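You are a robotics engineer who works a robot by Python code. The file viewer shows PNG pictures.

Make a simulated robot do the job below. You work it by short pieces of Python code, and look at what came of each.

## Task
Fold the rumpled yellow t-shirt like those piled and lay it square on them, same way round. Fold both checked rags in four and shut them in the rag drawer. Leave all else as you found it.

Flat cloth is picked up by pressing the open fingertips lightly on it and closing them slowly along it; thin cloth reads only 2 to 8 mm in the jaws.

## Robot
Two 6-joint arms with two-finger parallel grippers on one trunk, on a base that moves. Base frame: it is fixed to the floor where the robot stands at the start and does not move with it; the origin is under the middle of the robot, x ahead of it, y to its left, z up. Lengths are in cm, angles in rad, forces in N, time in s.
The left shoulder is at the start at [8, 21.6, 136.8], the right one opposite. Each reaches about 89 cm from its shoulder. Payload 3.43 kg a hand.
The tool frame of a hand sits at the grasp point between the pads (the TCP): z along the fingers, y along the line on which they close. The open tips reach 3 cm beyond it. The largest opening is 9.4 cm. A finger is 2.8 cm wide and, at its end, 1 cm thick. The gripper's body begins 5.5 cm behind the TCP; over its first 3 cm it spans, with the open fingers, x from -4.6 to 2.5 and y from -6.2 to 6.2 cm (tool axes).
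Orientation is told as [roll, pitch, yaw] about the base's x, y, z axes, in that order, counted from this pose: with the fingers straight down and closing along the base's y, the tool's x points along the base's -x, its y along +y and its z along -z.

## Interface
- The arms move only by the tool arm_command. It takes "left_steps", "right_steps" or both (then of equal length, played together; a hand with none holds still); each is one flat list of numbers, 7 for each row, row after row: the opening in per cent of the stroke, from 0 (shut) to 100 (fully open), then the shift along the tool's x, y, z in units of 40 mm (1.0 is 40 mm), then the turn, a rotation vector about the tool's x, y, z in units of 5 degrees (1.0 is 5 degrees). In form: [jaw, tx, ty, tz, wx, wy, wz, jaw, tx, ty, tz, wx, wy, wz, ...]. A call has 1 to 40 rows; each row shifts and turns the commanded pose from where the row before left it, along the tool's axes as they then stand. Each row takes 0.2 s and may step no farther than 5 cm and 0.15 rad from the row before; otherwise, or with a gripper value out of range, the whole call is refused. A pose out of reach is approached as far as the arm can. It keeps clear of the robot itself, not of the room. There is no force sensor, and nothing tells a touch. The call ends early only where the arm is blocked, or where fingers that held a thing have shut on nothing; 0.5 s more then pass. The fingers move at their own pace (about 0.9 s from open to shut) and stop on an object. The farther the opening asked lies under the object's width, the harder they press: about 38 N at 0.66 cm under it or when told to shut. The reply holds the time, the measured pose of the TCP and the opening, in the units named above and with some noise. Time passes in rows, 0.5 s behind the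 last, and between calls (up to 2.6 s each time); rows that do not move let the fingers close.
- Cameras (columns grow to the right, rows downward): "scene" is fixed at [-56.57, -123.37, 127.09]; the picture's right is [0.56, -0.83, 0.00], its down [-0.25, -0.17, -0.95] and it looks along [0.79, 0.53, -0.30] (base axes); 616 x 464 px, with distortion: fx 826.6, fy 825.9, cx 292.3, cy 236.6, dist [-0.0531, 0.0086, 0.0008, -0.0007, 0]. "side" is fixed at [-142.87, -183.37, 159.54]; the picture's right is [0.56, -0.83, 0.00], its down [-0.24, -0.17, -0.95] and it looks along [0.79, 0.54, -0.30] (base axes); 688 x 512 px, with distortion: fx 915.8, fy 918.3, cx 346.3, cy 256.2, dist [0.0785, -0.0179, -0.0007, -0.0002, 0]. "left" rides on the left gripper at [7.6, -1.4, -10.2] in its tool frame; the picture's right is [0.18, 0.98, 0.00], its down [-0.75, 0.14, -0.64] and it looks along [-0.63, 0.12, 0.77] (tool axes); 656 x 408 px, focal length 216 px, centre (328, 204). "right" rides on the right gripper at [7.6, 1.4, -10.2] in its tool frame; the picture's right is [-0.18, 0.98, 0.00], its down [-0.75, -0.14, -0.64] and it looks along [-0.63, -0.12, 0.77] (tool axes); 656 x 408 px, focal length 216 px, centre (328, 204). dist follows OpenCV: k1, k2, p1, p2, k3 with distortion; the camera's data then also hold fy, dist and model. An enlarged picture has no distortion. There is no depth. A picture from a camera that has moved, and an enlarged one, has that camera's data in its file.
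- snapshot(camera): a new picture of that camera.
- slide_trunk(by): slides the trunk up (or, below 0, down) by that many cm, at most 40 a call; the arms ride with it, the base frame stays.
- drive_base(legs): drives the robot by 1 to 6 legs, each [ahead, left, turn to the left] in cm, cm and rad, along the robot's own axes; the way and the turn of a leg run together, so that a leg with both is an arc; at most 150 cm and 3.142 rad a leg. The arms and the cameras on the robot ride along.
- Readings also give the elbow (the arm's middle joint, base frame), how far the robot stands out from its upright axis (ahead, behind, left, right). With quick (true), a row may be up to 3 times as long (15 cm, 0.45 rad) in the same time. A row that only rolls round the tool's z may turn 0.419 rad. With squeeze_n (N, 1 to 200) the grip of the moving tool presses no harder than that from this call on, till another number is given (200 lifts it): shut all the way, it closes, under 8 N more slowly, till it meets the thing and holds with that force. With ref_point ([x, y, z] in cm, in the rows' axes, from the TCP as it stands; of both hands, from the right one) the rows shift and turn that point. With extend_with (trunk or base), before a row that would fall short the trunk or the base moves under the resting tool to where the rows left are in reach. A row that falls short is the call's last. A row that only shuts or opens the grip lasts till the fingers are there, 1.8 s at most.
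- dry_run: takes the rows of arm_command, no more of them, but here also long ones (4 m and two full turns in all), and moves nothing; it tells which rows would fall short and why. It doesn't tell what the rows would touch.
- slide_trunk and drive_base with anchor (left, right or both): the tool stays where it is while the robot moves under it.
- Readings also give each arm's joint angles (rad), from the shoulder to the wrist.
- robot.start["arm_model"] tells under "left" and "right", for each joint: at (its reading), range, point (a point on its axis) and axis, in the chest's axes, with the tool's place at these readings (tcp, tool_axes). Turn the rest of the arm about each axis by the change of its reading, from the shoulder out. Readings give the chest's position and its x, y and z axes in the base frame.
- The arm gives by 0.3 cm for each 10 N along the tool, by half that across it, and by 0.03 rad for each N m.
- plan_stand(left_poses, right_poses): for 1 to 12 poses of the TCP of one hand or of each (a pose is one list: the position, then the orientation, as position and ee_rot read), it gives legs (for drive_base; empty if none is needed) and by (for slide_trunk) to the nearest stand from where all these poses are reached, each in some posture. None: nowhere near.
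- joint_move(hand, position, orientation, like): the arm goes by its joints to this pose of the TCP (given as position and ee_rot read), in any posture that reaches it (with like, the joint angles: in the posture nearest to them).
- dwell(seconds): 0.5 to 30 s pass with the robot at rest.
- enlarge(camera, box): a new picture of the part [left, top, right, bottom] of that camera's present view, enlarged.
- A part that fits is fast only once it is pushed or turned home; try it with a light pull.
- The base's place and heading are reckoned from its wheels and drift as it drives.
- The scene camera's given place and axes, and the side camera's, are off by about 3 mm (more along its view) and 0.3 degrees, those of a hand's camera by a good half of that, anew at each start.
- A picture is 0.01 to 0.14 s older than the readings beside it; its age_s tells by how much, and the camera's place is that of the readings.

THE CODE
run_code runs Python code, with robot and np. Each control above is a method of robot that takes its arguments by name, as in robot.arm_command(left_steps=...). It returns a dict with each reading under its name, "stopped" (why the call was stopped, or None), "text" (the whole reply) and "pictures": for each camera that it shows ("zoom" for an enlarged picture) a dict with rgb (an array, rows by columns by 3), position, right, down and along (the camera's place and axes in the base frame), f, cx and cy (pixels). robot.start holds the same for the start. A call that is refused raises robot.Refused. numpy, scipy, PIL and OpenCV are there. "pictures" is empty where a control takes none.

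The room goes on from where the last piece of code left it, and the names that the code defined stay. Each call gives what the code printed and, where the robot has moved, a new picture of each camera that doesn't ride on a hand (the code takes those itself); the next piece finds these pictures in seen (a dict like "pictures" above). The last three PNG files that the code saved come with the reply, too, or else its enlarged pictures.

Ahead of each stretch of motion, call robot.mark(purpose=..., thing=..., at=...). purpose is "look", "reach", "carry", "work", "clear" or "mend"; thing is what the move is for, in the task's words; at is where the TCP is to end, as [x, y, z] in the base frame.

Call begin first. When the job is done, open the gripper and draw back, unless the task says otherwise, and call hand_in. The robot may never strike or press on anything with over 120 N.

Request:
begin()

```text
The code runs in /workdir/runs/start0.
t: 0.0
left_position: [45.49, -7.45, 91.48]
left_ee_rot: [0.0, 0.0, 0.0]
left_width: 9.4
left_joint angles: [-0.658, 0.363, 0.0, 1.567, 0.0, -1.93, 0.658]
left_elbow: [20.9, 11.6, 104.3]
right_position: [43.6, -46.42, 91.75]
right_ee_rot: [0.0, 0.002, 0.002]
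right_width: 9.4
right_joint angles: [0.609, 0.26, 0.0, 1.73, -0.002, -1.99, -0.611]
right_elbow: [18.6, -28.9, 102.8]
trunk travel left (down, up): [-70.0, 14.0]
robot x, y, heading: [-0.15, -0.44, -0.001]
stands out: [51.0, 33.0, 31.0, 53.0]
chest position: [0.03, -0.02, 136.82]
chest axes: [[1.0, 0.0, -0.0002], [0.0, 1.0, 0.0001], [0.0002, -0.0001, 1.0]]
at 0 s; pictures: scene, side
```

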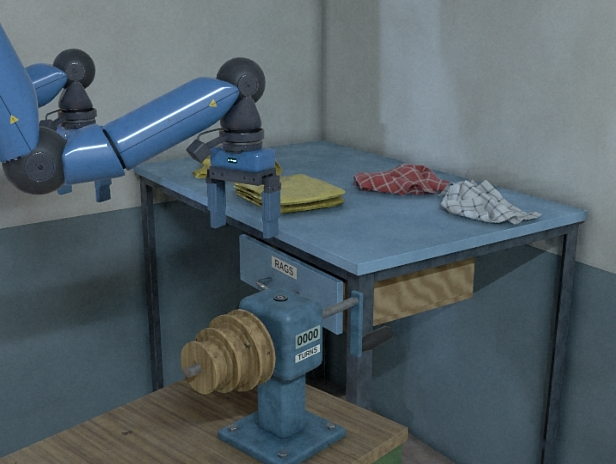

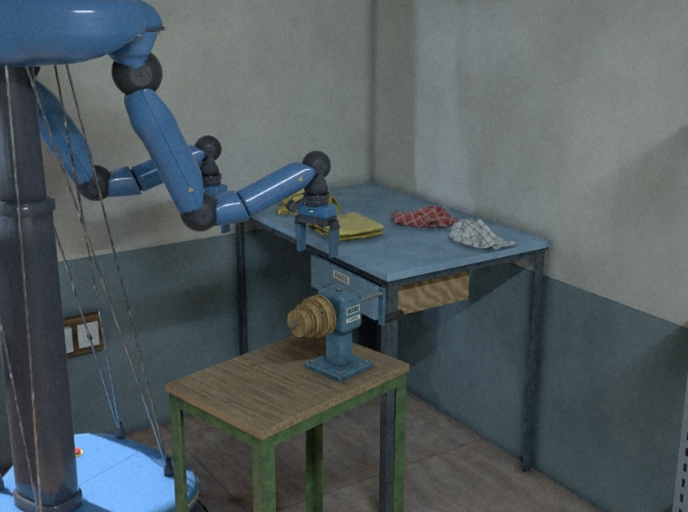

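```python
from PIL import Image
import json
print(robot.start.keys())
print(robot.start['arm_model'])
print(robot.start['text'])
def save(p,name,scale=1):
    im=Image.fromarray(np.asarray(p['rgb']).astype(np.uint8))
    if scale!=1: im=im.resize((int(im.width*scale),int(im.height*scale)),Image.LANCZOS)
    im.save(name)
L=robot.snapshot(camera='left')['pictures']['left']; R=robot.snapshot(camera='right')['pictures']['right']
save(L,'L.png',2); save(R,'R.png',2)
print({k:v for k,v in L.items() if k!='rgb'})
print({k:v for k,v in robot.start['pictures']['scene'].items() if k!='rgb'})
z=robot.enlarge(camera='scene',box=[130,110,400,280])['pictures']['zoom']; save(z,'z.png')
print({k:v for k,v in z.items() if k!='rgb'}, z['rgb'].shape)
```

```text
dict_keys(['stopped', 'text', 't', 'left_position', 'left_ee_rot', 'left_width', 'left_joint angles', 'left_elbow', 'right_position', 'right_ee_rot', 'right_width', 'right_joint angles', 'right_elbow', 'trunk travel left (down, up)', 'robot x, y, heading', 'stands out', 'chest position', 'chest axes', 'pictures', 'arm_model'])
{'left': {'at': [-0.65869, 0.3639, 0.0, 1.56696, 0.0, -1.93086, 0.65869], 'range': [[-1.8675, 1.8675], [-1.15192, 2.16421], [0.0, 0.0], [0.03491, 2.56563], [-2.86234, 2.86234], [-2.00713, 2.00713], [-3.00197, 3.00197]], 'point': [[7.97, 21.58, 10.21], [7.97, 21.58, 0.02], [11.03, 19.21, -10.14], [20.91, 11.56, -32.53], [29.46, 4.94, -32.41], [45.44, -7.43, -24.8], [45.45, -7.43, -31.8]], 'axis': [[-0.0002, 0.0001, 1.0], [-0.6121, -0.7908, 0.0], [0.0, 0.0, 0.0], [-0.6121, -0.7908, 0.0], [-0.74, 0.5728, -0.3524], [-0.6121, -0.7908, 0.0], [-0.0001, 0.0, 1.0]], 'slides': [False, False, False, False, False, False, False], 'tcp': [45.45, -7.43, -45.3], 'tool_axes': [[-1.0, 0.0, -0.0001], [0.0, 1.0, 0.0], [0.0001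, 0.0, -1.0]]}, 'right': {'at': [0.60912, 0.25988, 0.0, 1.72927, -0.00122, -1.98968, -0.61052], 'range': [[-1.8675, 1.8675], [-1.15192, 2.16421], [0.0, 0.0], [0.03491, 2.56563], [-2.86234, 2.86234], [-2.00713, 2.00713], [-3.00197, 3.00197]], 'point': [[7.97, -21.55, 10.21], [7.97, -21.55, 0.03], [10.26, -23.15, -10.48], [18.55, -28.93, -34.05], [27.4, -35.1, -33.3], [43.58, -46.39, -24.52], [43.57, -46.39, -31.52]], 'axis': [[0.0002, -0.0001, -1.0], [-0.5722, -0.8201, 0.0], [0.0, 0.0, 0.0], [-0.5722, -0.8201, 0.0], [0.7493, -0.5228, 0.4065], [-0.5726, -0.8198, 0.0011], [-0.0009, -0.0007, -1.0]], 'slides': [False, False, False, False, False, False, False], 'tcp': [43.56, -46.4, -45.02], 'tool_axes': [[-1.0, -0.0009, 0.0009], [-0.0009, 1.0, -0.0007], [-0.0009, -0.0007, -1.0]]}}
t: 0.0
left_position: [45.49, -7.45, 91.48]
left_ee_rot: [0.0, 0.0, 0.0]
left_width: 9.4
left_joint angles: [-0.658, 0.363, 0.0, 1.567, 0.0, -1.93, 0.658]
left_elbow: [20.9, 11.6, 104.3]
right_position: [43.6, -46.42, 91.75]
right_ee_rot: [0.0, 0.002, 0.002]
right_width: 9.4
right_joint angles: [0.609, 0.26, 0.0, 1.73, -0.002, -1.99, -0.611]
right_elbow: [18.6, -28.9, 102.8]
trunk travel left (down, up): [-70.0, 14.0]
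robot x, y, heading: [-0.15, -0.44, -0.001]
stands out: [51.0, 33.0, 31.0, 53.0]
chest position: [0.03, -0.02, 136.82]
chest axes: [[1.0, 0.0, -0.0002], [0.0, 1.0, 0.0001], [0.0002, -0.0001, 1.0]]
{'position': array([ 37.86,  -8.7 , 101.8 ]), 'right': array([-0.1848,  0.9828, -0.    ]), 'down': array([0.7541, 0.1418, 0.6412]), 'along': array([ 0.6302,  0.1185, -0.7674]), 'f': 216.5, 'cx': 328.0, 'cy': 204.0, 'age_s': 0.039}
{'position': array([ -56.57, -123.37,  127.09]), 'right': array([ 0.5603, -0.8283,  0.    ]), 'down': array([-0.2475, -0.1674, -0.9543]), 'along': array([ 0.7904,  0.5347, -0.2988]), 'f': 826.6, 'cx': 292.3, 'cy': 236.6, 'fy': 825.9, 'dist': array([-0.0531,  0.0086,  0.0008, -0.0007,  0.    ]), 'model': 'radial', 'age_s': 0.071}
{'position': array([ -56.57, -123.37,  127.09]), 'right': array([ 0.5603, -0.8283,  0.    ]), 'down': array([-0.2475, -0.1674, -0.9543]), 'along': array([ 0.7904,  0.5347, -0.2988]), 'f': 1880.2, 'cx': 370.2, 'cy': 326.0, 'age_s': 0.071} (462, 616, 3)
at 0 s; pictures: L.png, R.png, z.png
```

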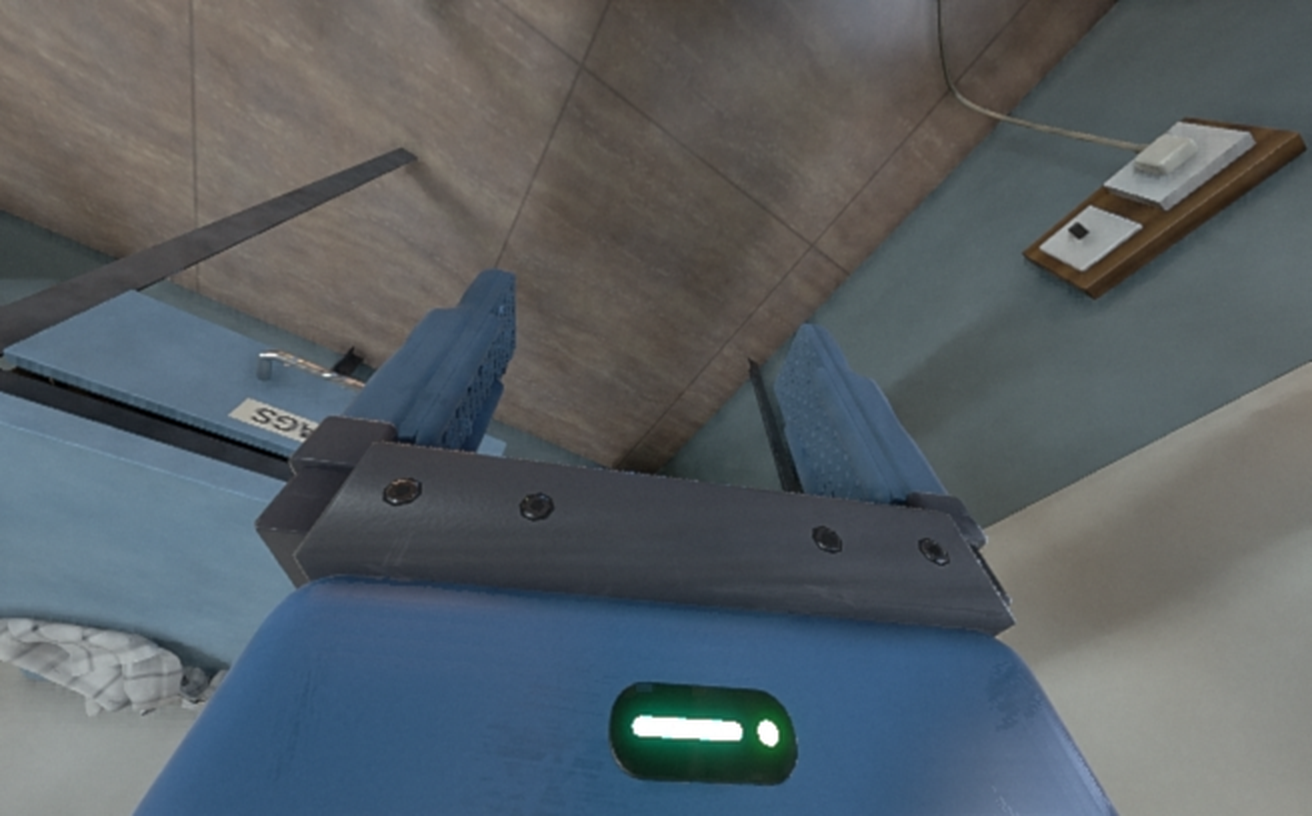

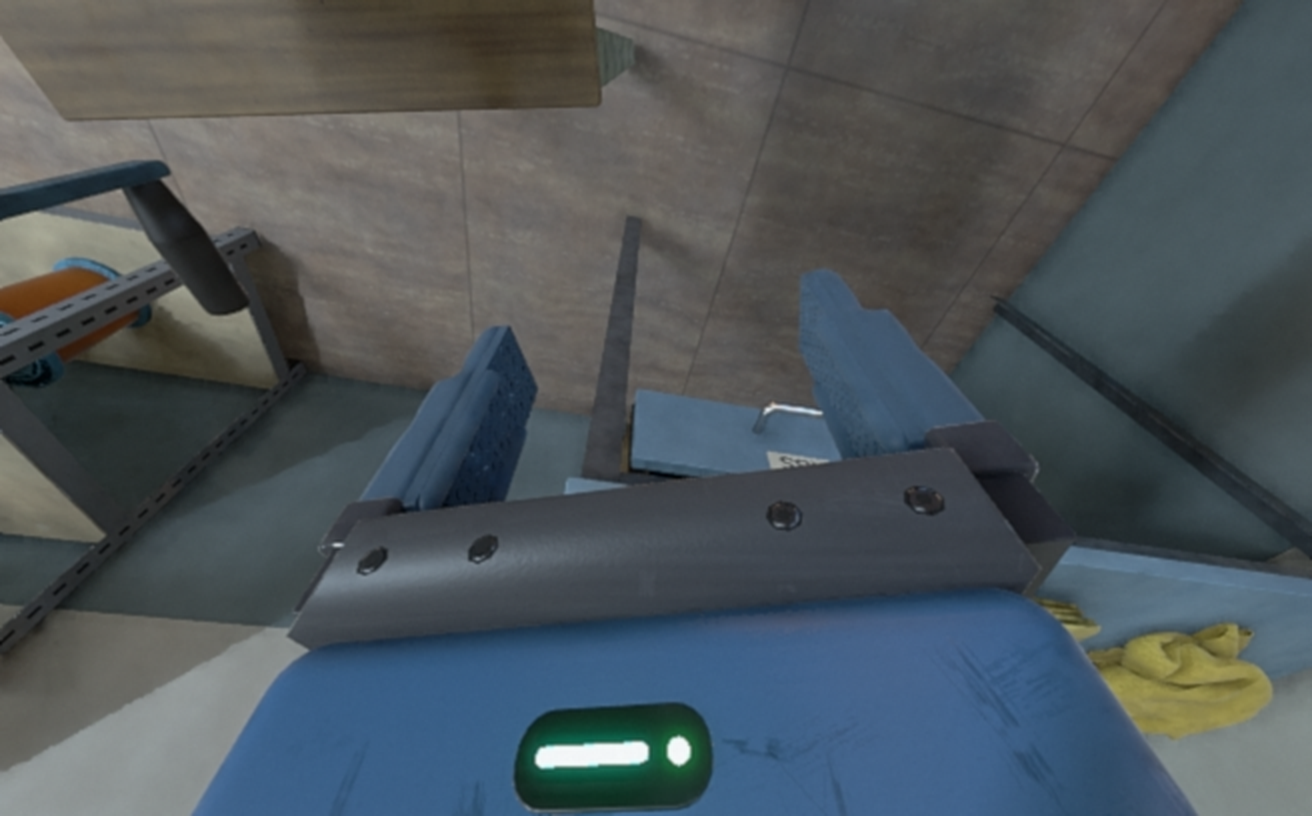

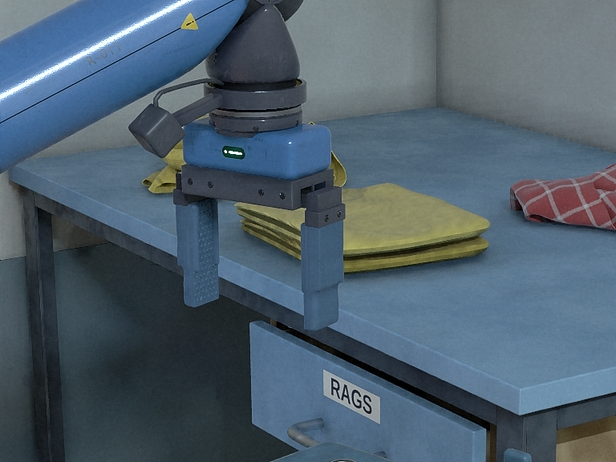

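```python
import cv2
from scipy.spatial.transform import Rotation as Rot
def ray(p,u,v):
    if 'dist' in p:
        K=np.array([[p['f'],0,p['cx']],[0,p.get('fy',p['f']),p['cy']],[0,0,1.]])
        x,y=cv2.undistortPoints(np.array([[[u,v]]],float),K,np.array(p['dist'],float)).ravel()
    else:
        x,y=(u-p['cx'])/p['f'],(v-p['cy'])/p['f']
    d=x*np.array(p['right'])+y*np.array(p['down'])+np.array(p['along'])
    return np.array(p['position'],float),d/np.linalg.norm(d)
def onz(p,u,v,z):
    o,d=ray(p,u,v); return o+d*(z-o[2])/d[2]
def proj(p,X):
    X=np.atleast_2d(np.array(X,float))-p['position']
    c=np.stack([X@p['right'],X@p['down'],X@p['along']],1)
    x=c[:,0]/c[:,2];y=c[:,1]/c[:,2]
    if 'dist' in p:
        k1,k2,p1,p2,k3=p['dist']; r2=x*x+y*y; s=1+k1*r2+k2*r2**2+k3*r2**3
        x,y=x*s+2*p1*x*y+p2*(r2+2*x*x), y*s+p1*(r2+2*y*y)+2*p2*x*y
    return np.stack([p['f']*x+p['cx'],p.get('fy',p['f'])*y+p['cy']],1)
def tri(*obs):
    A=np.zeros((3,3));b=np.zeros(3);rs=[ray(*o) for o in obs]
    for o,d in rs:
        M=np.eye(3)-np.outer(d,d);A+=M;b+=M@o
    X=np.linalg.solve(A,b)
    return X.round(2),[round(float(np.linalg.norm(np.cross(X-o,d))),2) for o,d in rs]
def zoom(cam,box,name=None,scale=1.5):
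    z=robot.enlarge(camera=cam,box=[int(b) for b in box])['pictures']['zoom']
    if name: save(z,name,scale)
    return z
S0=robot.start['pictures']['scene'];D0=robot.start['pictures']['side']
L0,R0=L,R
z1=zoom('scene',[340,140,600,290],'z1.png',2)
z2=zoom('scene',[220,220,420,370],'z2.png',2)
z3=zoom('side',[230,160,430,310],'z3.png',2)
```

```text
at 0 s; pictures: z1.png, z2.png, z3.png
```

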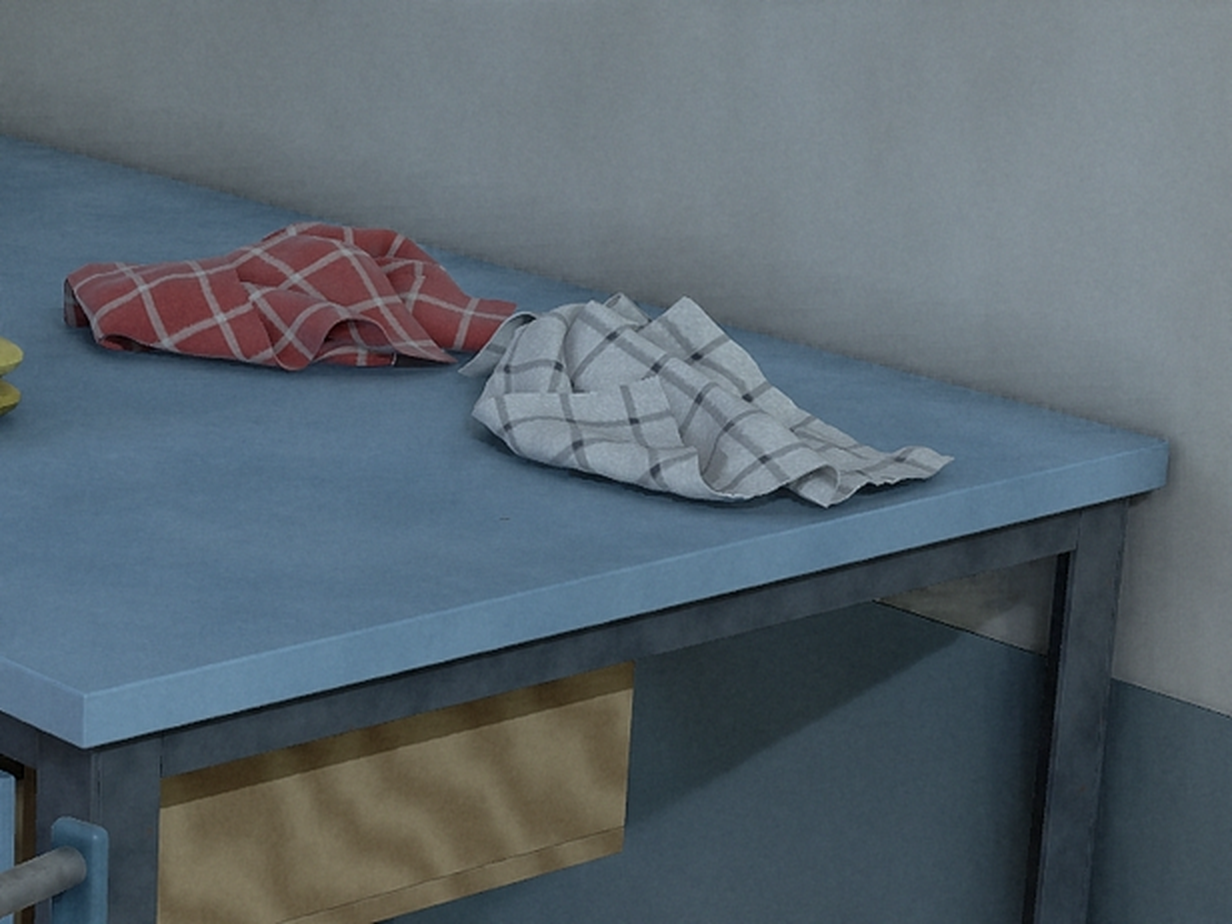

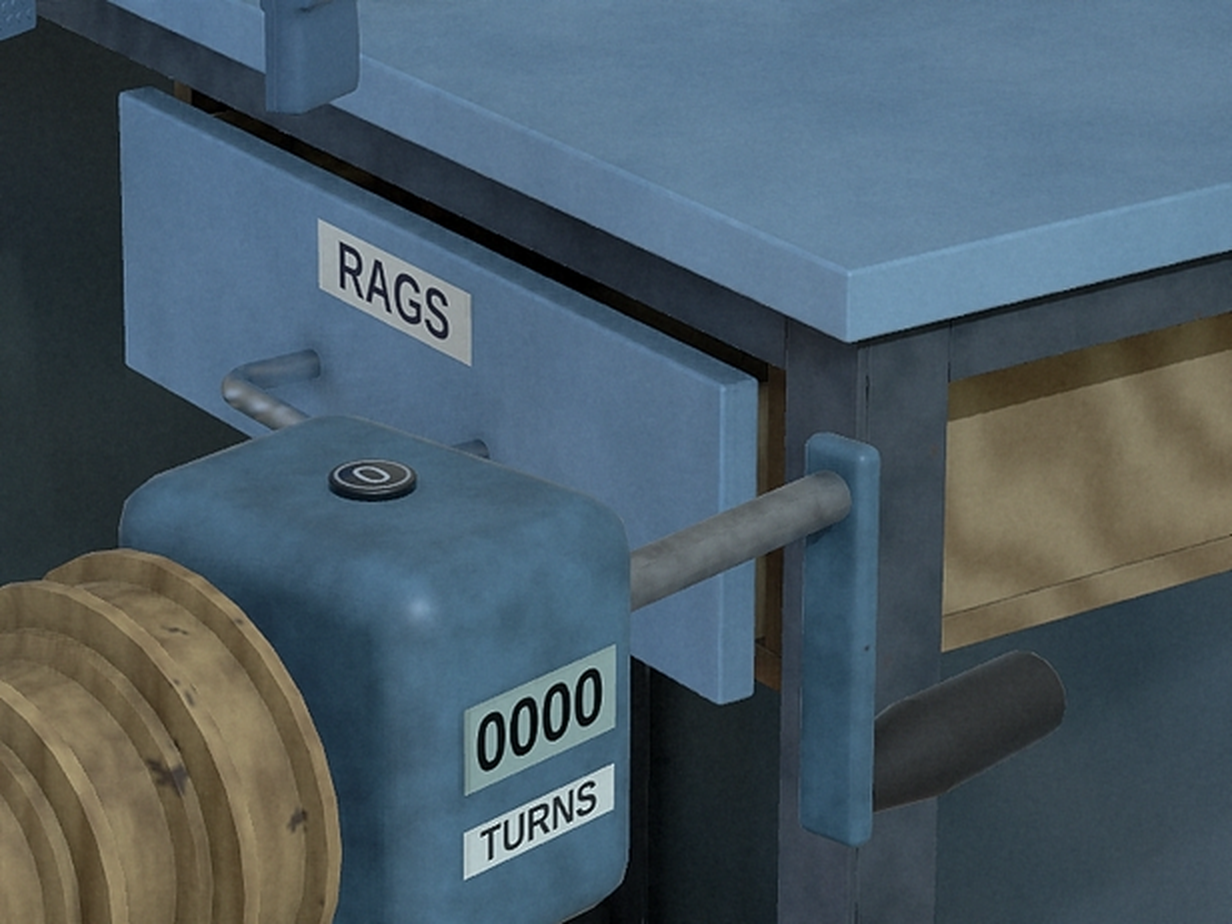

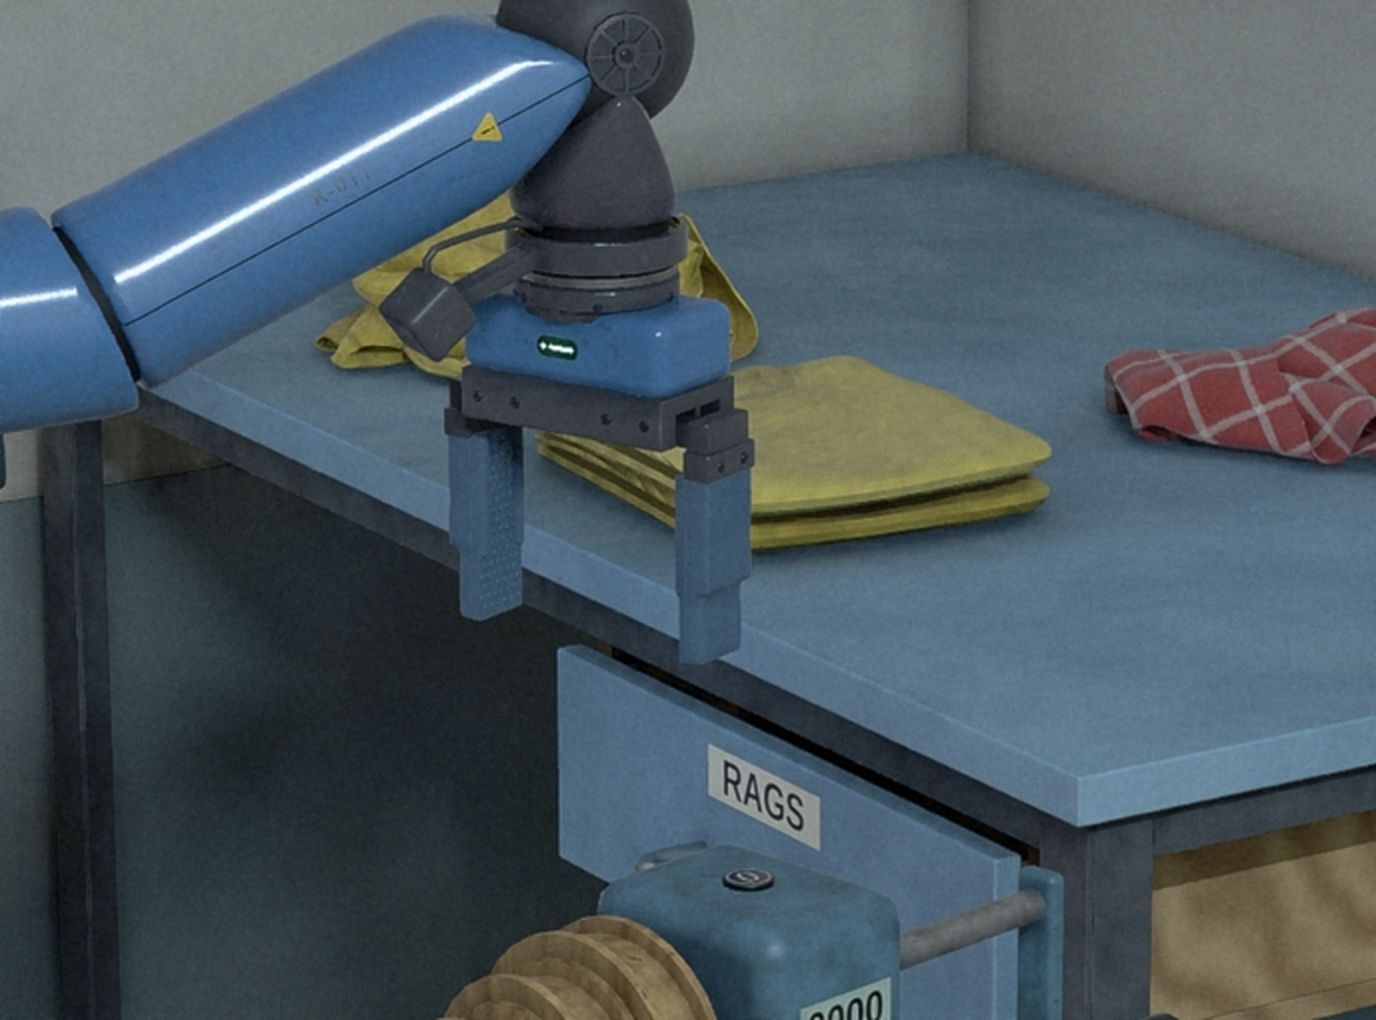

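```python
print('corner',tri((z2,424,135),(z3,540,388),(R0,283.5,240)))
print('drawer TR',tri((z2,362,191),(R0,316,229),(L0,2,175)))
print('drawer BR',tri((z2,361,351),(R0,318,195.5),(L0,66,145)))
print('leg foot',[onz(R0,317,108,0),onz(L0,205,77,0)], onz(R0,498,149,0),onz(L0,376,181,0), onz(D0,526,470,0))
for zt in (75,76,78,80):
    print(zt,[onz(S0,*q,zt).round(1) for q in [(358,263),(587,211),(134,166),(323,141)]])
print('side table')
print(tri((S0,408,430),(D0,409,366)),tri((D0,409,366),(R0,31,60)), tri((S0,408,430),(R0,31,60)))
for zt in (65,70,72,75):
    print(zt,[onz(D0,*q,zt).round(1) for q in [(409,366),(262,437),(167,386),(300,333)]], onz(R0,300,52,zt).round(1),onz(R0,31,60,zt).round(1))
```

```text
corner (array([ 61.39, -57.21,  79.58]), [0.34, 0.46, 0.73])
drawer TR (array([ 63.34, -52.22,  74.98]), [0.1, 0.18, 0.08])
drawer BR (array([ 63.45, -52.3 ,  64.83]), [0.14, 0.25, 0.12])
leg foot [array([ 63.67154861, -55.25647575,   0.        ]), array([ 63.92858299, -55.26215786,   0.        ])] [99.64843076 30.59071609  0.        ] [99.89096406 30.45119462  0.        ] [116.65668353 -78.89632204   0.        ]
75 [array([ 74.3, -50.1,  75. ]), array([137. , -76.4,  75. ]), array([112.4,  46.6,  75. ]), array([175.9,  21.5,  75. ])]
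76 [array([ 71.7, -51.5,  76. ]), array([133.3, -77.3,  76. ]), array([109.2,  43.3,  76. ]), array([171.4,  18.7,  76. ])]
78 [array([ 66.7, -54.3,  78. ]), array([125.9, -79.1,  78. ]), array([102.7,  36.8,  78. ]), array([162.5,  13.1,  78. ])]
80 [array([ 61.7, -57.1,  80. ]), array([118.5, -80.9,  80. ]), array([96.2, 30.3, 80. ]), array([153.6,   7.6,  80. ])]
side table
(array([ 34.2 , -80.89,  68.47]), [0.08, 0.08]) (array([ 32.45, -82.09,  69.57]), [0.29, 0.29]) (array([ 32.53, -81.91,  69.82]), [0.2, 0.2])
65 [array([ 40.8, -77. ,  65. ]), array([ -8.3, -69.8,  65. ]), array([ -1.6, -35.1,  65. ]), array([ 42.9, -41.1,  65. ])] [ 38.3 -49.5  65. ] [ 32.1 -87.7  65. ]
70 [array([ 31.1, -82.6,  70. ]), array([-15.4, -75.8,  70. ]), array([ -9.1, -42.9,  70. ]), array([ 33.1, -48.7,  70. ])] [ 38.  -48.8  70. ] [ 32.7 -81.9  70. ]
72 [array([ 27.2, -84.9,  72. ]), array([-18.3, -78.2,  72. ]), array([-12. , -46.1,  72. ]), array([ 29.1, -51.7,  72. ])] [ 37.8 -48.6  72. ] [ 32.9 -79.6  72. ]
75 [array([ 21.4, -88.2,  75. ]), array([-22.6, -81.8,  75. ]), array([-16.5, -50.8,  75. ]), array([ 23.2, -56.2,  75. ])] [ 37.7 -48.2  75. ] [ 33.2 -76.2  75. ]
at 0 s; pictures: none, as the robot has not moved
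```

```python
TZ=80.0
TH=-0.385
TO=np.array([61.6,-57.1,0.])
TU=np.array([np.cos(TH),np.sin(TH),0]);TV=np.array([-np.sin(TH),np.cos(TH),0]);EZ=np.array([0,0,1.])
def T2B(u,v,z): return TO+u*TU+v*TV+z*EZ
def B2T(X):
    X=np.array(X,float)-TO; return np.array([X@TU,X@TV,X[2]])
def topview(p,z=TZ,ur=(-10,68),vr=(-8,102),s=11,grid=5,name=None,lines=True):
    # image: up = +u (away from robot), left = +v
    H=int((ur[1]-ur[0])*s);W=int((vr[1]-vr[0])*s)
    uu,vv=np.meshgrid(ur[1]-(np.arange(H)+.5)/s,vr[1]-(np.arange(W)+.5)/s,indexing='ij')
    X=TO+uu[...,None]*TU+vv[...,None]*TV+z*EZ
    q=proj(p,X.reshape(-1,3)).reshape(H,W,2).astype(np.float32)
    back=((X-p['position'])@p['along'])<1
    q[back]=-10
    im=cv2.remap(np.asarray(p['rgb']).astype(np.uint8),q[...,0],q[...,1],cv2.INTER_CUBIC)
    im=np.ascontiguousarray(im)
    if lines:
        ov=im.copy()
        for u in range(int(np.ceil(ur[0]/grid))*grid,int(ur[1])+1,grid):
            y=int((ur[1]-u)*s);cv2.line(ov,(0,y),(W,y),(255,255,255),1)
        for v in range(int(np.ceil(vr[0]/grid))*grid,int(vr[1])+1,grid):
            x=int((vr[1]-v)*s);cv2.line(ov,(x,0),(x,H),(255,255,255),1)
        im=cv2.addWeighted(ov,.22,im,.78,0)
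        for u in range(int(np.ceil(ur[0]/grid))*grid,int(ur[1])+1,grid):
            y=int((ur[1]-u)*s);cv2.putText(im,str(u),(2,y-2),0,.42,(255,255,255),1,cv2.LINE_AA)
        for v in range(int(np.ceil(vr[0]/grid))*grid,int(vr[1])+1,grid):
            x=int((vr[1]-v)*s);cv2.putText(im,str(v),(x+2,H-4),0,.42,(255,255,255),1,cv2.LINE_AA)
    if name: Image.fromarray(im).save(name)
    return im
zs=zoom('scene',[120,110,600,300])
topview(zs,name='t1.png');
z4=zoom('scene',[225,160,355,230],'z4.png',2)
z5=zoom('side',[0,0,344,512],'z5.png',2)
print([B2T(onz(z3,x/2,y/2,83)).round(1) for x,y in [(1050,452),(850,357),(540,435),(750,510)]])
```

```text
[array([21.3, 31.1, 83. ]), array([23.4, 50.6, 83. ]), array([ 3.3, 46.6, 83. ]), array([ 4.5, 30.6, 83. ])]
at 0 s; pictures: t1.png, z4.png, z5.png
```

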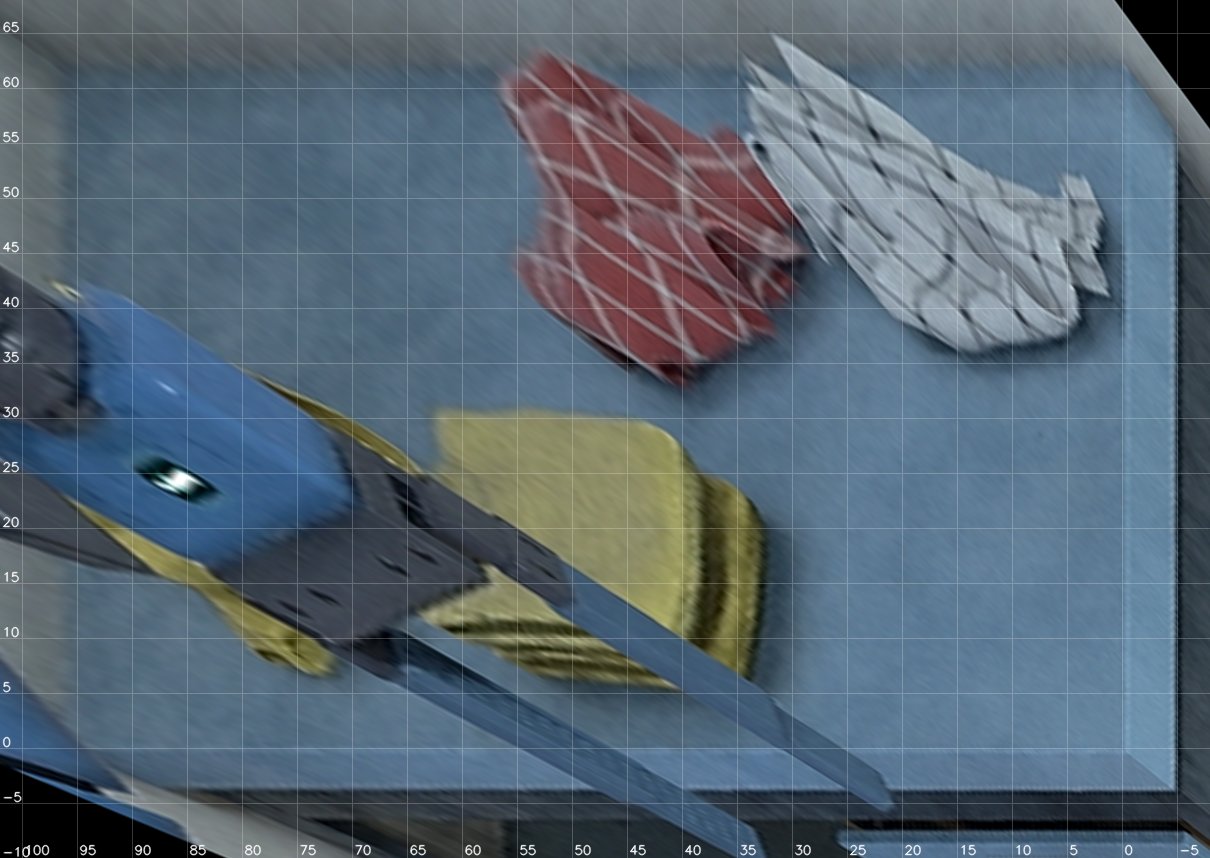

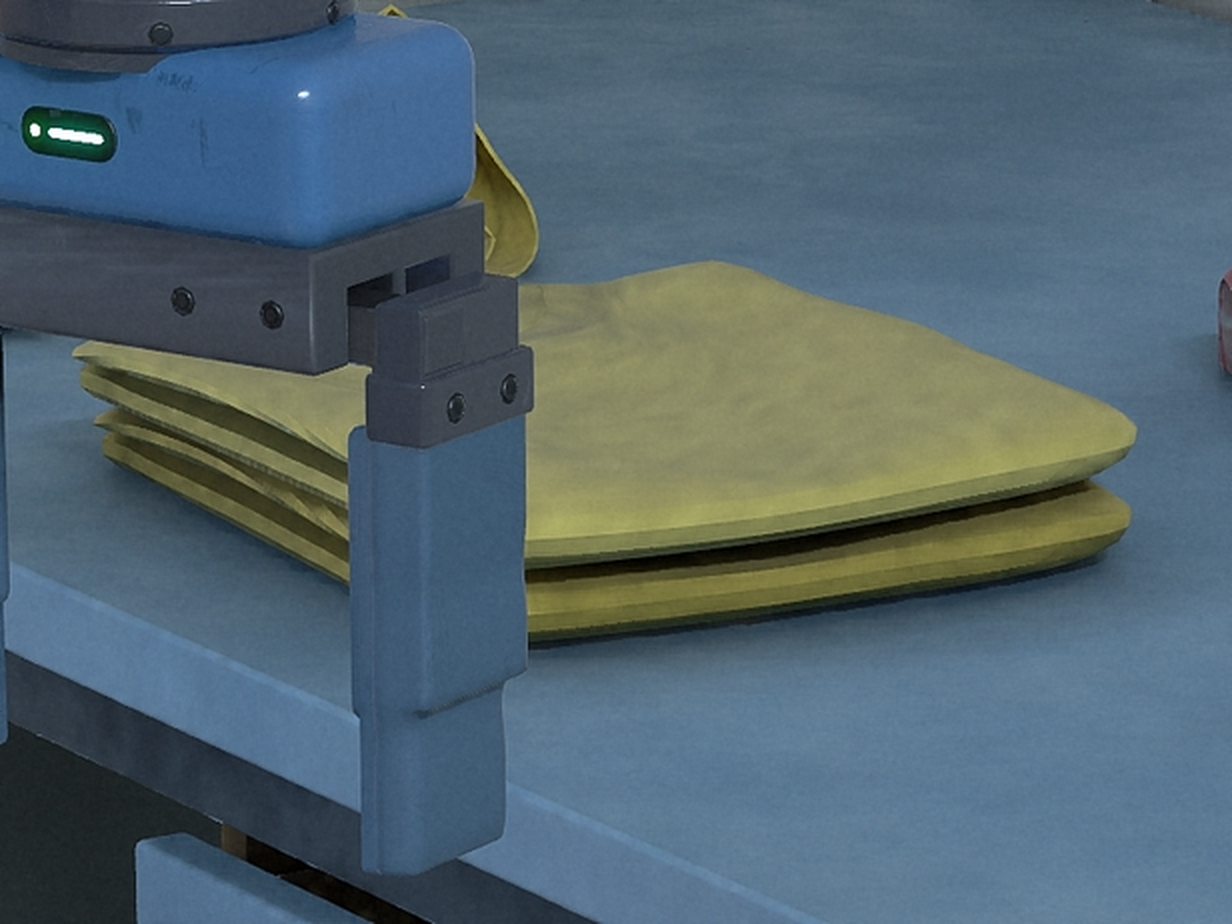

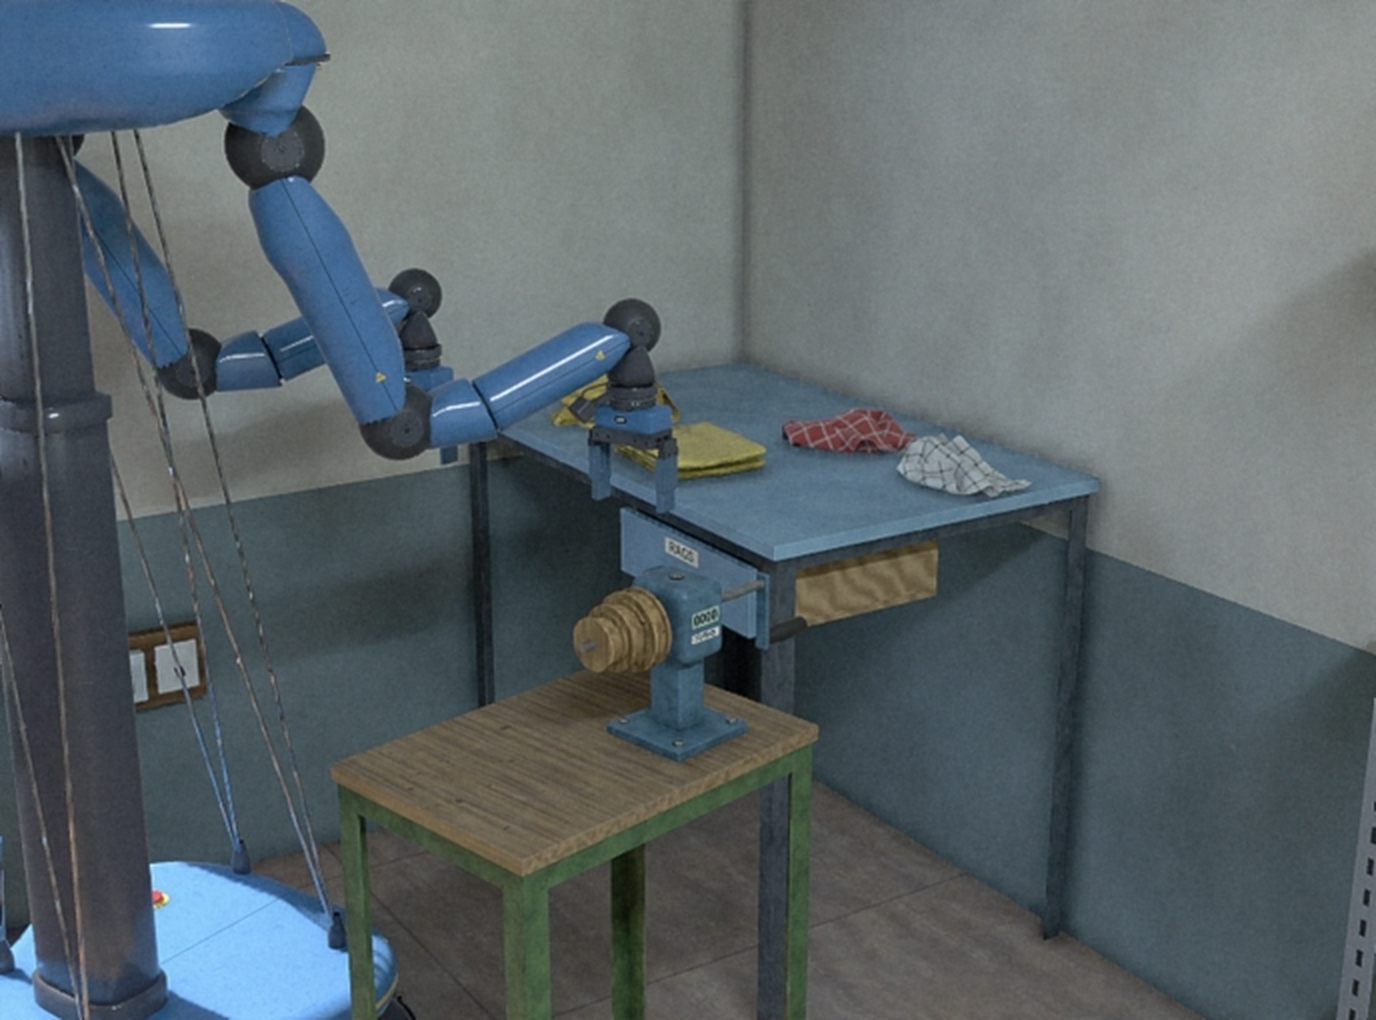

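```python
from scipy.optimize import least_squares
AM=robot.start['arm_model']
R00=np.diag([-1.,1,-1])
def rpy2R(r): return Rot.from_euler('xyz',r).as_matrix()@R00
def R2rpy(Rm): return Rot.from_matrix(Rm@R00).as_euler('xyz')
def fk(h,q,pts=False):
    m=AM[h];Rm=np.eye(3);t=np.zeros(3);P=[]
    for i in range(7):
        a=np.array(m['axis'][i]);p=np.array(m['point'][i])
        P.append(Rm@p+t)
        if np.linalg.norm(a)<.5: continue
        Ri=Rot.from_rotvec(a/np.linalg.norm(a)*(q[i]-m['at'][i])).as_matrix()
        t=t+Rm@(p-Ri@p);Rm=Rm@Ri
    out=(Rm@np.array(m['tcp'])+t,Rm@np.array(m['tool_axes']).T)
    return out+(P,) if pts else out
IDX=[0,1,3,4,5,6]
def ik(h,p,Rm,chest,q0=None):
    cp,cR=chest
    pl=cR.T@(np.array(p)-cp);Rl=cR.T@Rm
    rg=np.array(AM[h]['range'])[IDX]
    q0=np.array(AM[h]['at'] if q0 is None else q0,float)
    def f(x):
        q=np.zeros(7);q[IDX]=x;a,b=fk(h,q)
        return np.r_[a-pl,30*Rot.from_matrix(Rl.T@b).as_rotvec()]
    s=least_squares(f,np.clip(q0[IDX],rg[:,0]+1e-3,rg[:,1]-1e-3),bounds=(rg[:,0],rg[:,1]),max_nfev=60)
    q=np.zeros(7);q[IDX]=s.x
    return q,float(np.linalg.norm(s.fun))
def Rz(a): return Rot.from_rotvec([0,0,a]).as_matrix()
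def Ry(a): return Rot.from_rotvec([0,a,0]).as_matrix()
def Rx(a): return Rot.from_rotvec([a,0,0]).as_matrix()
def ori(yaw=0,tilt=0,az=None,roll=0):
    # table axes, degrees: yaw of the hand; tilt = fingers lean toward azimuth az (default: the hand's own forward)
    if az is None: az=yaw
    d=np.radians
    return Rz(TH)@Rz(d(az))@Ry(-d(tilt))@Rz(-d(az))@Rz(d(yaw))@Rx(d(roll))@R00
def chestT(u,v,hd,z): return (T2B(u,v,z),Rz(TH+np.radians(hd)))
print(fk('left',AM['left']['at']))
for cz in (150.8,136.8,126,118):
  for tz,tilt in ((83,0),(83,20),(100,0),(110,0),(110,30),(125,60)):
    ok=[u for u in range(-10,66,3) if ik('left',T2B(u,76,tz),ori(0,tilt),chestT(-30,58,0,cz),[0,.4,0,1.3,0,-1.5,0])[1]<.3]
    print(cz,tz,tilt,(ok[0],ok[-1]) if ok else None)
# things on the left wall
def onv(p,x,y,v):
    o,d=ray(p,x,y);return B2T(o+d*(v-B2T(o)[1])/(d@TV)).round(1)
print('floor/wall',[B2T(onz(L0,x/2,y/2,0)).round(1) for x,y in [(1118,2),(848,275),(665,468),(940,2)]])
print('outlet',[onv(L0,x/2,y/2,96) for x,y in [(1024,255),(1095,298),(1304,145),(1180,120)]])
print('robot',B2T([0,0,0]))
```

```text
(array([ 45.45,  -7.43, -45.3 ]), array([[-1.e+00,  0.e+00,  1.e-04],
       [ 0.e+00,  1.e+00,  0.e+00],
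       [-1.e-04,  0.e+00, -1.e+00]]))
150.8 83 0 (-10, 26)
150.8 83 20 (-10, 32)
150.8 100 0 (-10, 38)
150.8 110 0 (29, 41)
150.8 110 30 (2, 50)
150.8 125 60 (17, 62)
136.8 83 0 (-10, 38)
136.8 83 20 (-10, 44)
136.8 100 0 (35, 44)
136.8 110 0 (41, 44)
136.8 110 30 (26, 56)
136.8 125 60 (23, 62)
126 83 0 (26, 41)
126 83 20 (-1, 47)
126 100 0 (41, 44)
126 110 0 (44, 44)
126 110 30 (38, 56)
126 125 60 (32, 62)
118 83 0 (35, 44)
118 83 20 (17, 50)
118 100 0 (44, 44)
118 110 0 None
118 110 30 (44, 56)
118 125 60 (38, 62)
floor/wall [array([-88. ,  99.6,   0. ]), array([-29.4,  98.5,   0. ]), array([52.5, 99.2,  0. ]), array([-71.4,  73.8,   0. ])]
outlet [array([-49.9,  96. ,  36.6]), array([-49.6,  96. ,  50.7]), array([-69.5,  96. ,  50.5]), array([-70.2,  96. ,  36. ])]
robot [-78.53521016  29.78574768   0.        ]
at 0 s; pictures: none, as the robot has not moved
```

```python
print([B2T(onz(L0,x/2,y/2,0)).round(1) for x,y in [(950,92),(945,60),(938,2),(990,115)]])
zl=zoom('left',[300,0,656,222],'zl.png',2)
topview(L0,z=0,ur=(-100,20),vr=(-20,110),s=7,grid=10,name='t1.png');
zd=zoom('side',[0,300,260,512],'zd.png',1.5)
```

```text
[array([-64.8,  86.6,   0. ]), array([-67.2,  81.6,   0. ]), array([-71.3,  73.6,   0. ]), array([-66.8,  96.5,   0. ])]
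at 0 s; pictures: zl.png, t1.png, zd.png
```

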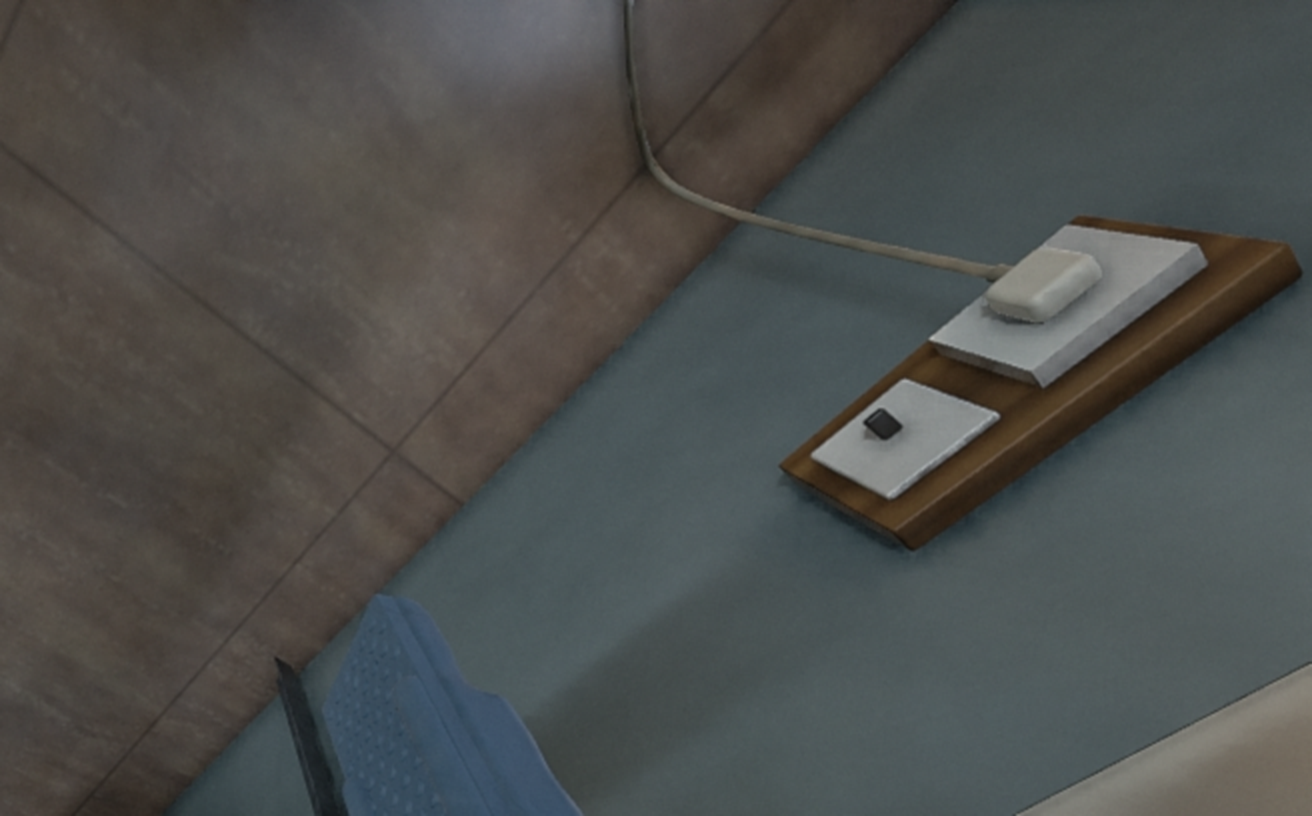

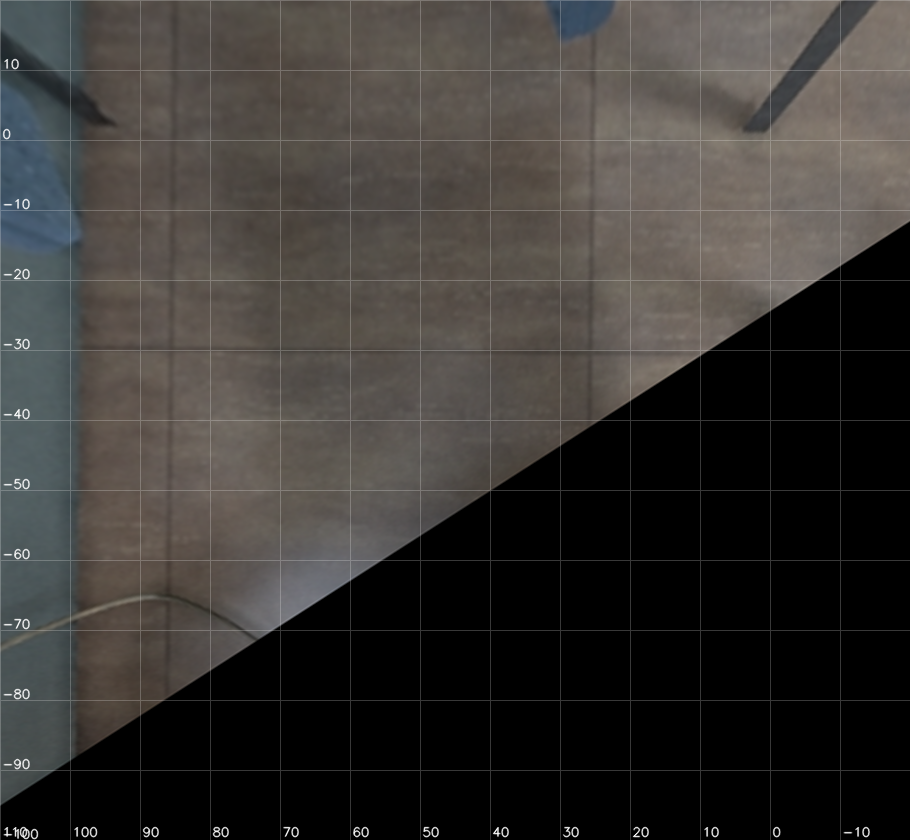

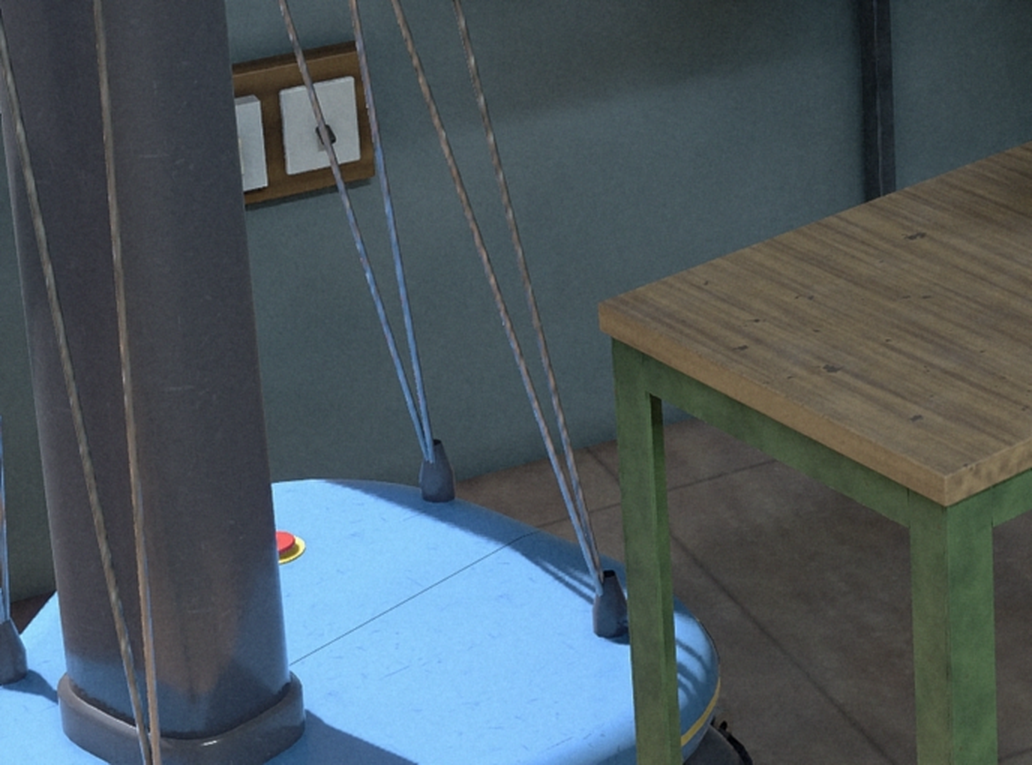

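```python
from scipy.spatial.transform import Slerp
ST={'r':robot.start}
CMD={}
def upd(r,sync=True):
    ST['r']=r
    for h in ('left','right'):
        if sync or h not in CMD:
            j=CMD[h][2] if h in CMD else 100.
            CMD[h]=[np.array(r[h+'_position'],float),rpy2R(r[h+'_ee_rot']),j]
upd(robot.start)
def chest(): 
    r=ST['r'];return (np.array(r['chest position'],float),np.array(r['chest axes'],float).T)
def show(r=None):
    r=r or ST['r']
    for h in ('left','right'):
        Rm=Rz(-TH)@rpy2R(r[h+'_ee_rot'])
        print(h,'uvz',B2T(r[h+'_position']).round(2),'rpy',np.degrees(R2rpy(Rm)).round(1),'w',r[h+'_width'],'q',np.round(r[h+'_joint angles'],2),'elbow',B2T(r[h+'_elbow']).round(0))
    b=r['robot x, y, heading']
    print('t',r['t'],'stopped',r['stopped'],'base',B2T([b[0],b[1],0]).round(1)[:2],round(np.degrees(b[2]-TH),1),'chest z',r['chest position'][2])
def W(u,v,z,Rm=None,j=None,n=None): return dict(p=T2B(u,v,z),R=Rm,j=j,n=n)
def seglen(a,b,sp,wsp):
    return max(1,int(np.ceil(max(np.linalg.norm(b[0]-a[0])/sp,Rot.from_matrix(a[1].T@b[1]).magnitude()/wsp)-1e-6)))
def plan(left=None,right=None,sp=3.5,wsp=0.13):
    # waypoint lists of equal length; returns per-row absolute poses
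    wl={'left':left,'right':right};hs=[h for h in wl if wl[h]]
    cur={h:list(CMD[h]) for h in hs};out={h:[] for h in hs}
    N=max(len(wl[h]) for h in hs)
    for k in range(N):
        nx={};n=1;fix=None
        for h in hs:
            w=wl[h][k] if k<len(wl[h]) else None
            if w is None: nx[h]=list(cur[h]);continue
            nx[h]=[w['p'] if w['p'] is not None else cur[h][0],w['R'] if w['R'] is not None else cur[h][1],w['j'] if w['j'] is not None else cur[h][2]]
            n=max(n,seglen(cur[h],nx[h],sp,wsp),w['n'] or 1)
        for h in hs:
            a,b=cur[h],nx[h];rv=Rot.from_matrix(a[1].T@b[1]).as_rotvec()
            for i in range(1,n+1):
                s=i/n
                out[h].append([a[0]+s*(b[0]-a[0]),a[1]@Rot.from_rotvec(s*rv).as_matrix(),a[2]+s*(b[2]-a[2])])
            cur[h]=b
    return out
def torows(start,poses):
    rows=[];p,Rm=start[0],start[1]
    for P,Q,j in poses:
        rows+= [float(np.clip(j,0,100))]+list(Rm.T@(P-p)/4)+list(np.degrees(Rot.from_matrix(Rm.T@Q).as_rotvec())/5)
        p,Rm=P,Q
    return [round(float(x),5) for x in rows]
def check(pl,ch=None,verbose=True,q0=None):
    ch=ch or chest();good=True
    for h in pl:
        q=np.array(ST['r'][h+'_joint angles']) if q0 is None else q0[h];bad=[];qs=[];mj=0;el=[]
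        for i,(P,Q,j) in enumerate(pl[h]):
            q2,e=ik(h,P,Q,ch,q);mj=max(mj,np.abs(q2-q).max()) if (i or q0 is None) else 0;q=q2;qs.append(q)
            el.append(B2T(ch[0]+ch[1]@fk(h,q,True)[2][3]))
            if e>.25: bad.append((i,round(e,1)))
        qs=np.array(qs);el=np.array(el)
        if verbose: print(h,len(qs),'rows; bad',bad[:4],'..',bad[-1:],'maxjump',round(mj,2),'qmin',qs.min(0).round(2)[IDX],'qmax',qs.max(0).round(2)[IDX],'elbow zmin',el[:,2].min().round(0),'umin',el[:,0].min().round(0))
        good&=not bad
    return good
def dry(pl):
    kw={h+'_steps':torows(CMD[h],pl[h][:40]) for h in pl}
    print(robot.dry_run(**kw)['text'])
def run(pl,sync=True,quiet=False,**kw):
    n=len(next(iter(pl.values())))
    for a in range(0,n,40):
        args={h+'_steps':torows(CMD[h],pl[h][a:a+40]) for h in pl}
        r=robot.arm_command(**args,**kw)
        for h in pl: CMD[h]=list(pl[h][a:a+40][-1])
        ST['r']=r
        if r['stopped']:
            print('STOPPED',r['text']);upd(r);break
    for h in pl:
        e=np.array(r[h+'_position'])-CMD[h][0]
        if np.linalg.norm(e)>.4: print(h,'off cmd by',(Rz(-TH)@e).round(2))
    if not quiet: show()
    return r
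def mark(p,t,u,v,z): robot.mark(purpose=p,thing=t,at=[round(float(x),1) for x in T2B(u,v,z)])
for cz in (150.8,144,140):
  for u,z,t in ((4,106,20),(2,102,15),(8,106,25),(0,100,15)):
    print(cz,u,z,t,[ (lambda a:(a[0].round(2),round(a[1],2)))(ik(h,T2B(u,v,z),ori(0,t),chestT(-30,61,0,cz),[0,.4,0,1.3,0,-1.5,0])) for h,v in(('left',74),)])
```

```text
150.8 4 106 20 [(array([-0.42, -0.37,  0.  ,  2.36, -0.14, -1.67,  0.39]), 0.0)]
150.8 2 102 15 [(array([-0.43, -0.4 ,  0.  ,  2.27, -0.11, -1.63,  0.41]), 0.0)]
150.8 8 106 25 [(array([-0.38, -0.31,  0.  ,  2.3 , -0.16, -1.58,  0.35]), 0.0)]
150.8 0 100 15 [(array([-0.47, -0.47,  0.  ,  2.25, -0.12, -1.55,  0.46]), 0.0)]
144 4 106 20 [(array([-0.42, -0.27,  0.  ,  2.52, -0.15, -1.93,  0.35]), 0.0)]
144 2 102 15 [(array([-0.43, -0.34,  0.  ,  2.45, -0.11, -1.87,  0.38]), 0.0)]
144 8 106 25 [(array([-0.38, -0.22,  0.  ,  2.46, -0.16, -1.83,  0.31]), 0.0)]
144 0 100 15 [(array([-0.47, -0.42,  0.  ,  2.44, -0.12, -1.78,  0.43]), 0.0)]
140 4 106 20 [(array([-0.42, -0.21,  0.  ,  2.57, -0.16, -2.01,  0.33]), 1.78)]
140 2 102 15 [(array([-0.43, -0.28,  0.  ,  2.54, -0.12, -2.01,  0.36]), 0.4)]
140 8 106 25 [(array([-0.38, -0.13,  0.  ,  2.53, -0.17, -1.99,  0.28]), 0.0)]
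140 0 100 15 [(array([-0.47, -0.36,  0.  ,  2.54, -0.13, -1.94,  0.41]), 0.0)]
at 0 s; pictures: none, as the robot has not moved
```

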